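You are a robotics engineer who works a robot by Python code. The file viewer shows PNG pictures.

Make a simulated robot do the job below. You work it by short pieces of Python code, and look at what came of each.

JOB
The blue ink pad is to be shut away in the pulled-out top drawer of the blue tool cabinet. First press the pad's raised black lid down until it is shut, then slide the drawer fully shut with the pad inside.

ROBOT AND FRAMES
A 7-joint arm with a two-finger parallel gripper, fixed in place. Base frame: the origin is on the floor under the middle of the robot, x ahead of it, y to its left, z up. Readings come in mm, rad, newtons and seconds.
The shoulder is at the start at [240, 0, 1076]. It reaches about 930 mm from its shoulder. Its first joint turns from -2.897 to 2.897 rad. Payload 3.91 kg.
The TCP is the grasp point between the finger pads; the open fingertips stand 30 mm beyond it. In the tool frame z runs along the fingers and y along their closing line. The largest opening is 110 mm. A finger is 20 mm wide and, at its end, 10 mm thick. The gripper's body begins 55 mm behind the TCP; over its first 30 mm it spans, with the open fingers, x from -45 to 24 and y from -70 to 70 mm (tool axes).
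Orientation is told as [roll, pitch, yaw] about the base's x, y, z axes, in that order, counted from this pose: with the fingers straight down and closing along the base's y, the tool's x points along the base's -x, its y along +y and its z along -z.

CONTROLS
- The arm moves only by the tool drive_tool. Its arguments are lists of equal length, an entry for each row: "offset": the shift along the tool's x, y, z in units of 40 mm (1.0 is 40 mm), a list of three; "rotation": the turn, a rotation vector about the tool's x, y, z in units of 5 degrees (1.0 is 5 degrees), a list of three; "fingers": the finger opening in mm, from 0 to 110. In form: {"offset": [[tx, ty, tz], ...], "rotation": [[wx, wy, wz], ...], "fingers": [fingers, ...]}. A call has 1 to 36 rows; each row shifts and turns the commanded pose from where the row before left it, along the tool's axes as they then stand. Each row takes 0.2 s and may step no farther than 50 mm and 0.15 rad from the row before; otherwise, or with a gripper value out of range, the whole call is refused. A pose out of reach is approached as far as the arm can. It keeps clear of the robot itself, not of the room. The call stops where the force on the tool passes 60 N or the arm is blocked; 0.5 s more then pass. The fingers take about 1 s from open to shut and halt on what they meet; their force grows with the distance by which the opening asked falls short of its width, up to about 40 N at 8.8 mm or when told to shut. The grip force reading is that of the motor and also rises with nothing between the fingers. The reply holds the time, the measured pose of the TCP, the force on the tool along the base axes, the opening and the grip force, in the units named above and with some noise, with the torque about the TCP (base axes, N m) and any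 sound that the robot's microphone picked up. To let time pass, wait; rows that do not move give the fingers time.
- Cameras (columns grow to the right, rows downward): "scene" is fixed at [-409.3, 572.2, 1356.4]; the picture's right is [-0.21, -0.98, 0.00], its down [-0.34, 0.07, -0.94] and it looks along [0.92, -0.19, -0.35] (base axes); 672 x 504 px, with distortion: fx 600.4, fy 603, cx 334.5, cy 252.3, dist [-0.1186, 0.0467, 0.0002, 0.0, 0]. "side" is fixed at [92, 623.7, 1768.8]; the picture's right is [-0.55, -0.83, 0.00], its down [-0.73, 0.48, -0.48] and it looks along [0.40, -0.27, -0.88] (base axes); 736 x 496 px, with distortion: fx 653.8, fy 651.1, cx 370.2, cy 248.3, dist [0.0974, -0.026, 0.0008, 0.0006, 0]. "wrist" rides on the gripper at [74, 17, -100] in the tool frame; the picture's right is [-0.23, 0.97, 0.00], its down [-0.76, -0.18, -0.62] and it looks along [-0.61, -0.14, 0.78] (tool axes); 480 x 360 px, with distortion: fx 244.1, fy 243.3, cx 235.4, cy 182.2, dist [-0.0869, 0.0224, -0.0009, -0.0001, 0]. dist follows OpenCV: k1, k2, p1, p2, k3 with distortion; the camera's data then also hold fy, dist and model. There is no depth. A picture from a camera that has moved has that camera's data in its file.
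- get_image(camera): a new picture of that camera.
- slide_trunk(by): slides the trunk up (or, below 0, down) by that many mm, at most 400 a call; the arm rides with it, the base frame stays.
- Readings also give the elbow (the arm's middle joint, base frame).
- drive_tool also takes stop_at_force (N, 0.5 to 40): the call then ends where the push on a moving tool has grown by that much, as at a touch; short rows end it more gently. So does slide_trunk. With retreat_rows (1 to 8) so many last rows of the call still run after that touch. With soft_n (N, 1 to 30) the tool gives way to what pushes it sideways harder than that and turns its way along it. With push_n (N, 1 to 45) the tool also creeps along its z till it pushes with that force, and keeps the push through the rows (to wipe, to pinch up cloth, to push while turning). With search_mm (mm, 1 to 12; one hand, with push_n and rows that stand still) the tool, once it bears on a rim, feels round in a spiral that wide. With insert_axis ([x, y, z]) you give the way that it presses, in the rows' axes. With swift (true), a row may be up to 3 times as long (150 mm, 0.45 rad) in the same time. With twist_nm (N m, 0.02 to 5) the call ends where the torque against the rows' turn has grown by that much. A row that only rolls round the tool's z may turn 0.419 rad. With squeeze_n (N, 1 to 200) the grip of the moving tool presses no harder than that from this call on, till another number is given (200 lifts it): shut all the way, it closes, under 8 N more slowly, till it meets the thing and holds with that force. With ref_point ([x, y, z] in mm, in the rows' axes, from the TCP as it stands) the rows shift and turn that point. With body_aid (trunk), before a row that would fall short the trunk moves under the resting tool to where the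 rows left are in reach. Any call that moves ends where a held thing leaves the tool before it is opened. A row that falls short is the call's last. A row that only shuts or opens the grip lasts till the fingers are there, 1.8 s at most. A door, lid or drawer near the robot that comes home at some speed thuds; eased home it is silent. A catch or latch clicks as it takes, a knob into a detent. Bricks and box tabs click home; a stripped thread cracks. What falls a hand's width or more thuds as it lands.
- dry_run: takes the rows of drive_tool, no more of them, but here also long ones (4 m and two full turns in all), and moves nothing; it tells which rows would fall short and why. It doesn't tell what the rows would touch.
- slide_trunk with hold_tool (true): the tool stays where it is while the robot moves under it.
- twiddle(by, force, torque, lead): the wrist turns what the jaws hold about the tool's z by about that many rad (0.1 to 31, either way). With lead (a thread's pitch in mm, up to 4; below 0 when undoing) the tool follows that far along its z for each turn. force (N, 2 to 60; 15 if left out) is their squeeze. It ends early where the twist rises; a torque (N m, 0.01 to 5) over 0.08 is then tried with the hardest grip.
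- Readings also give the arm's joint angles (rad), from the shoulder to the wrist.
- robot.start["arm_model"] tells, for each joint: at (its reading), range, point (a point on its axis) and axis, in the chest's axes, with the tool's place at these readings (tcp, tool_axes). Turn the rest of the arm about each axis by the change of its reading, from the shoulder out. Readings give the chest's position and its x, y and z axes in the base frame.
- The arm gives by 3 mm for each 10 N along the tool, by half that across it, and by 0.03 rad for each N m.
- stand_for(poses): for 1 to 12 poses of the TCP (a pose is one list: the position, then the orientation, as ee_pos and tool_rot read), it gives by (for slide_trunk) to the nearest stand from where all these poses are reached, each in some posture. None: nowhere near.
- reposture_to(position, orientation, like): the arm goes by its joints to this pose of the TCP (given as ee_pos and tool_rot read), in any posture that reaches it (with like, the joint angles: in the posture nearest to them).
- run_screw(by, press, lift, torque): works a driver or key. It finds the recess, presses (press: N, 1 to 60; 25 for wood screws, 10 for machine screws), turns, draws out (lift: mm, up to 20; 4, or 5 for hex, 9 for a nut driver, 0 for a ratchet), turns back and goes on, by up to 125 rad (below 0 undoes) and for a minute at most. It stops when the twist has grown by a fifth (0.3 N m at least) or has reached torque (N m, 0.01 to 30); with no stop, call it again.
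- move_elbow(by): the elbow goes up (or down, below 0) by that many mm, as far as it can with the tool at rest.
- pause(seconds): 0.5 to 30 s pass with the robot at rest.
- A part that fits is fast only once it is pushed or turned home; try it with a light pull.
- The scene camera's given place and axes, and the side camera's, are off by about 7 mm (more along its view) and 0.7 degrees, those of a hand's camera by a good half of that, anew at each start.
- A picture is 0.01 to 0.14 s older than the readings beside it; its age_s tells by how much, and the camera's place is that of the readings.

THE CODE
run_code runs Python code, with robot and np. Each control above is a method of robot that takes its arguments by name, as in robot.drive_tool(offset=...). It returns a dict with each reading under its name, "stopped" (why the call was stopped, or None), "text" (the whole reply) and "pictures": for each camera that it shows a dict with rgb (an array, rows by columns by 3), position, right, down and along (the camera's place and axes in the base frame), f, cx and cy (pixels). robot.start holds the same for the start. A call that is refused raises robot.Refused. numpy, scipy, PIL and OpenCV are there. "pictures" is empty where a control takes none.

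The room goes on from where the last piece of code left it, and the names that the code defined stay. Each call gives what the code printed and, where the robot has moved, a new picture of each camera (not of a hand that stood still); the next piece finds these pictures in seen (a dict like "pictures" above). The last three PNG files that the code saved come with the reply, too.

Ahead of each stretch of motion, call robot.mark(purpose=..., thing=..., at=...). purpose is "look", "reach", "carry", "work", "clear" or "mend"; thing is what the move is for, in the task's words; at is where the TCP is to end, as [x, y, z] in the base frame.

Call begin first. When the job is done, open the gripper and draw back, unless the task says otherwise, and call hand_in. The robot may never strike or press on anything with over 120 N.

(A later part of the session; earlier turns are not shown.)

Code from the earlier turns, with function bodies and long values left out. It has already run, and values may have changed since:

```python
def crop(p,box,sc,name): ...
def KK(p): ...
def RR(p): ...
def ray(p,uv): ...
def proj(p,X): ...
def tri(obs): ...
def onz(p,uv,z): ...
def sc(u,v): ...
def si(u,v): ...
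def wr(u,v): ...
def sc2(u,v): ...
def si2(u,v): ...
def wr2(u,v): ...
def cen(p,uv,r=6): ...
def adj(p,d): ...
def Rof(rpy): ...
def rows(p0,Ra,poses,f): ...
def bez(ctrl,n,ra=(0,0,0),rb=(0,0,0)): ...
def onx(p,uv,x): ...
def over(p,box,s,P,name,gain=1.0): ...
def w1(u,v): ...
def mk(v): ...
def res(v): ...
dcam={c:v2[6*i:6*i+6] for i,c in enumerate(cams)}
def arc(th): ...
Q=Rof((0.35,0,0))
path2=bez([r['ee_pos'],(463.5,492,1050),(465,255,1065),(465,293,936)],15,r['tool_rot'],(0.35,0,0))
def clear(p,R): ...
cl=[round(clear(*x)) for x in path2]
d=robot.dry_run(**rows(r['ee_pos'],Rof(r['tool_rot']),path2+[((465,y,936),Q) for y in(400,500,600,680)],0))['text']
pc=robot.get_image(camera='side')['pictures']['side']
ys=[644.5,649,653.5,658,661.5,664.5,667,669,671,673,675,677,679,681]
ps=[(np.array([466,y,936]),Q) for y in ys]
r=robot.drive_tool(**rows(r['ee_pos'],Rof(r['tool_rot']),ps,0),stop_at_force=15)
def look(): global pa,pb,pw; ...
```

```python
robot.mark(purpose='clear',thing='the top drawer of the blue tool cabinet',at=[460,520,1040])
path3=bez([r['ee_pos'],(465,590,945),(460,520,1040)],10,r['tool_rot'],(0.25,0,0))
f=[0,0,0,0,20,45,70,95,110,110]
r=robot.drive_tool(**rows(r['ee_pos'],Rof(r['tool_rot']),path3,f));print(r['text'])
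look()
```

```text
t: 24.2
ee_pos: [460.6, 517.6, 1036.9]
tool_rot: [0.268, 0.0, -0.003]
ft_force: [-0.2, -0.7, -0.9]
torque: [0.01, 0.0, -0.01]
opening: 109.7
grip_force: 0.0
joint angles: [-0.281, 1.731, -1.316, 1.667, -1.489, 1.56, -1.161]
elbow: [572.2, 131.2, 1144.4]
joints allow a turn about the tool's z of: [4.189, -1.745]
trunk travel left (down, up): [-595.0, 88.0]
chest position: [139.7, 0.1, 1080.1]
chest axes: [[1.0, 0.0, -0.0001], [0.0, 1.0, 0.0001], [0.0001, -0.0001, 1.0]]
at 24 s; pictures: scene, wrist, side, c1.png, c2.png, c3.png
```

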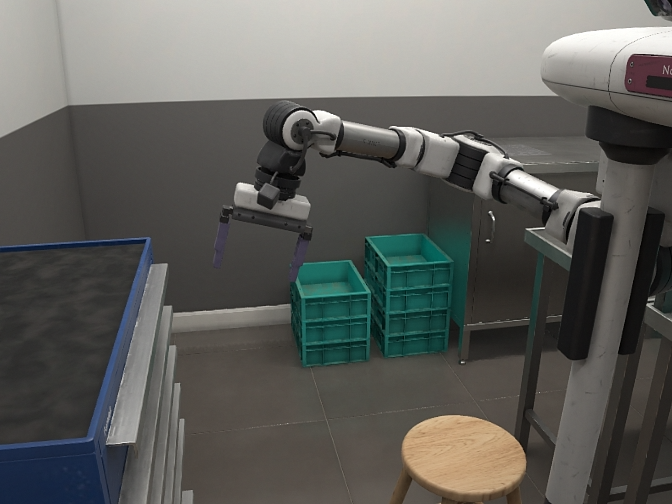

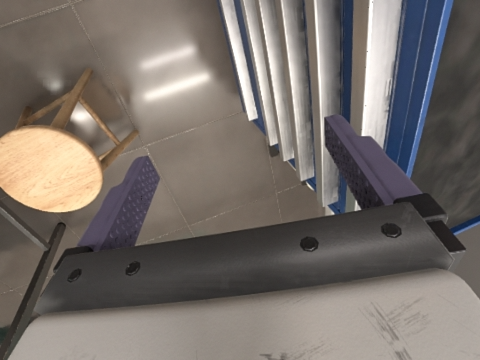

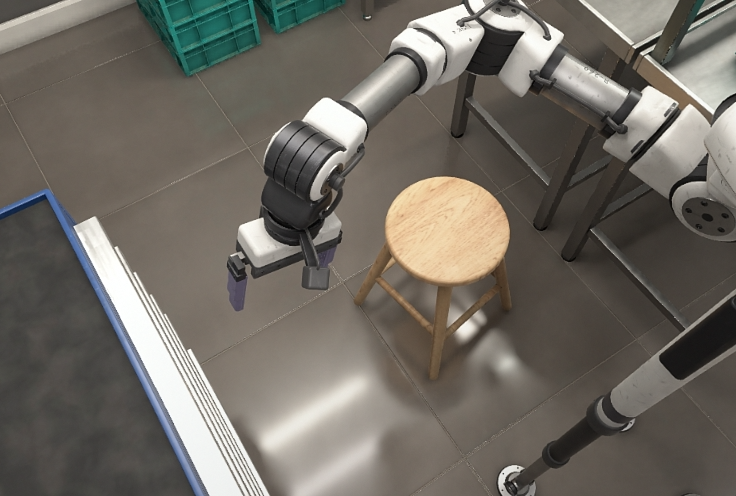

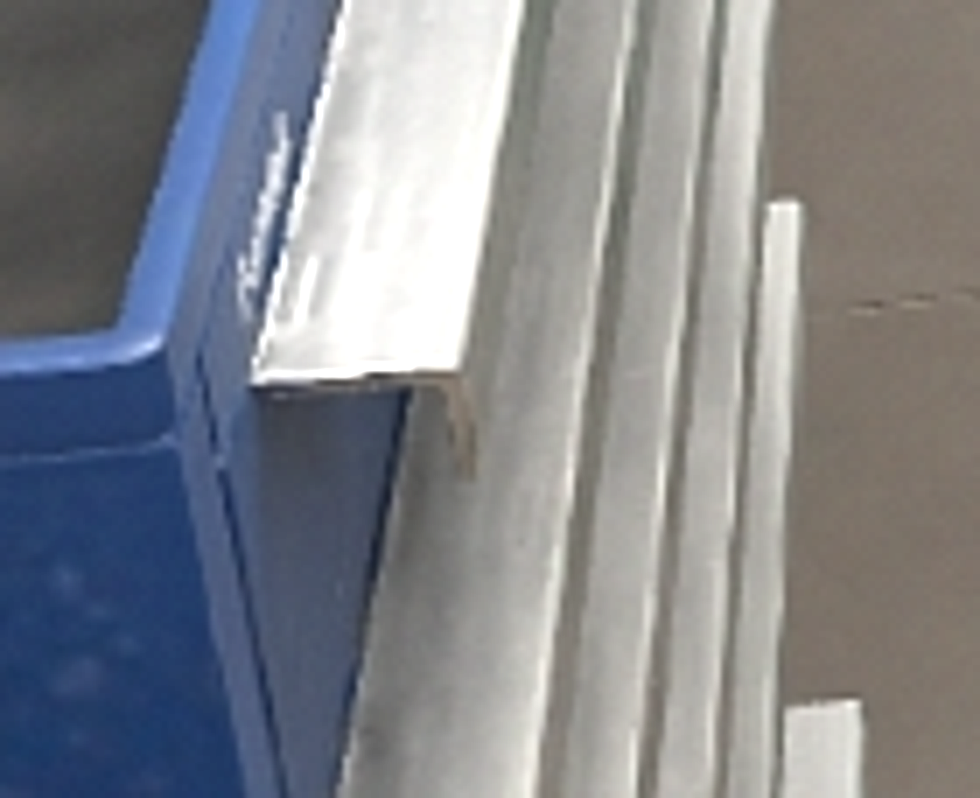

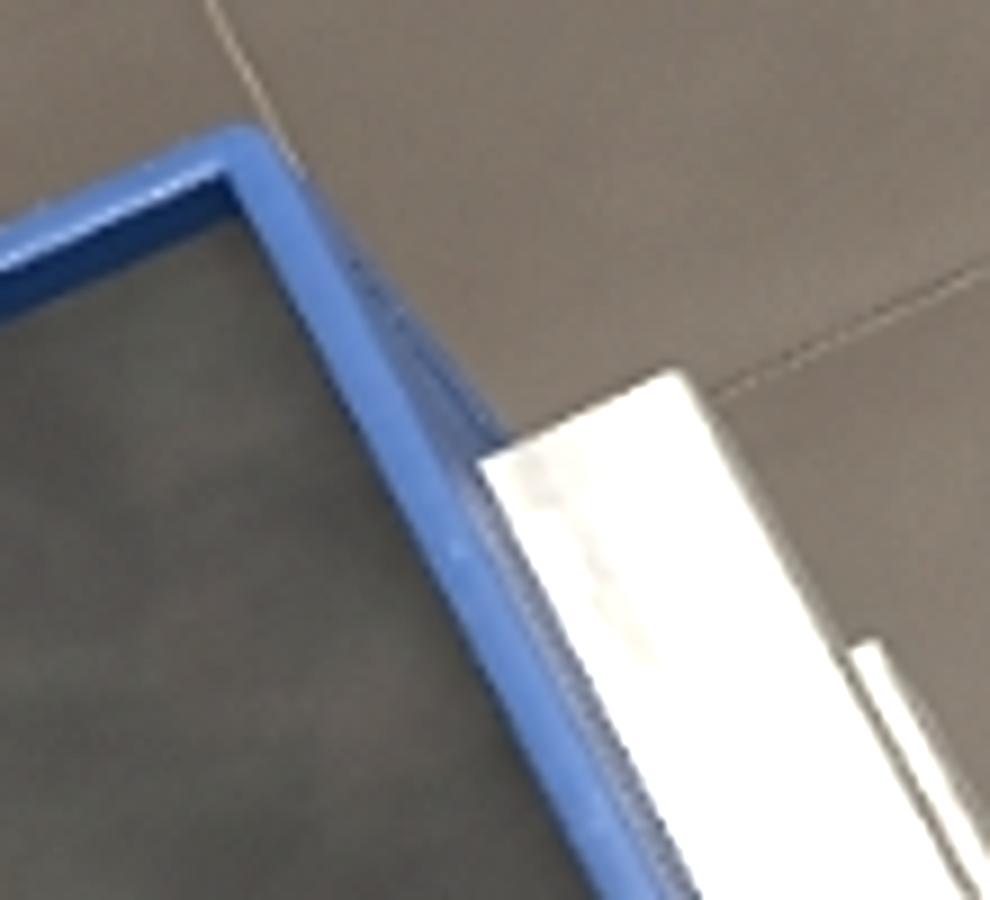

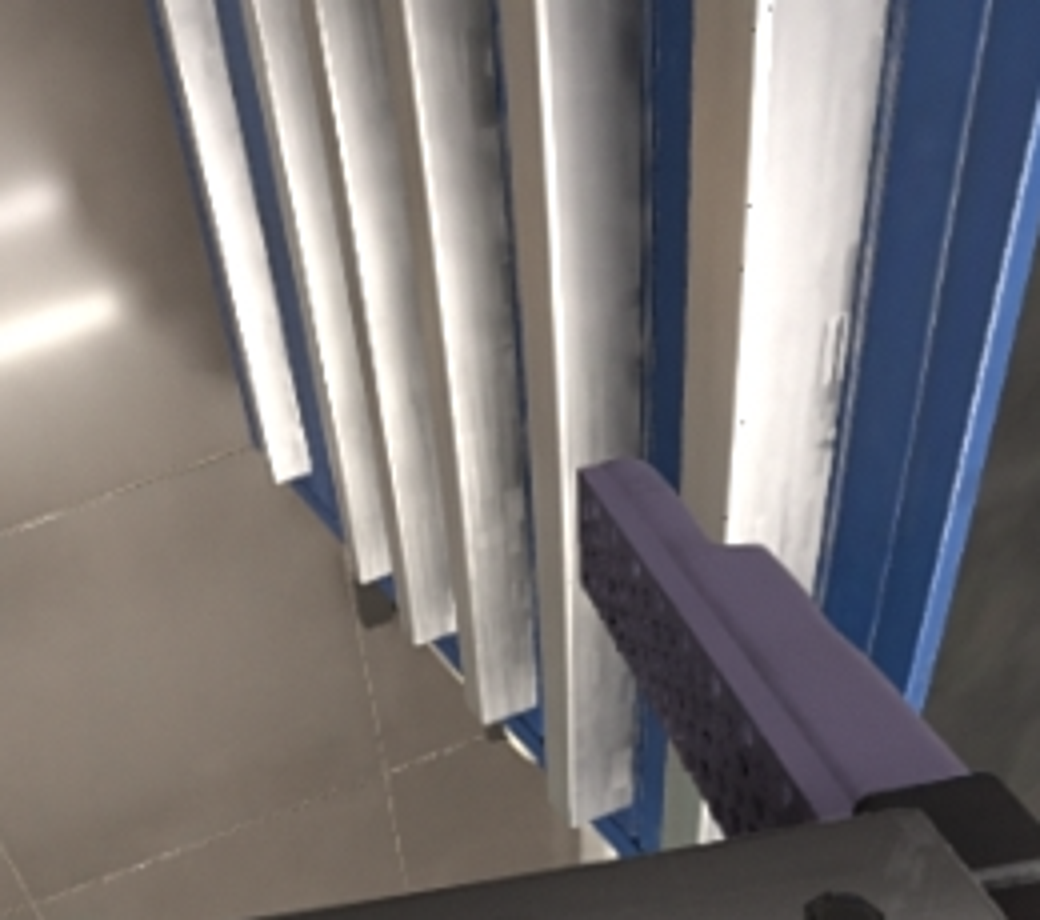

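Request:
hand_in()

```text
Handed in.
```

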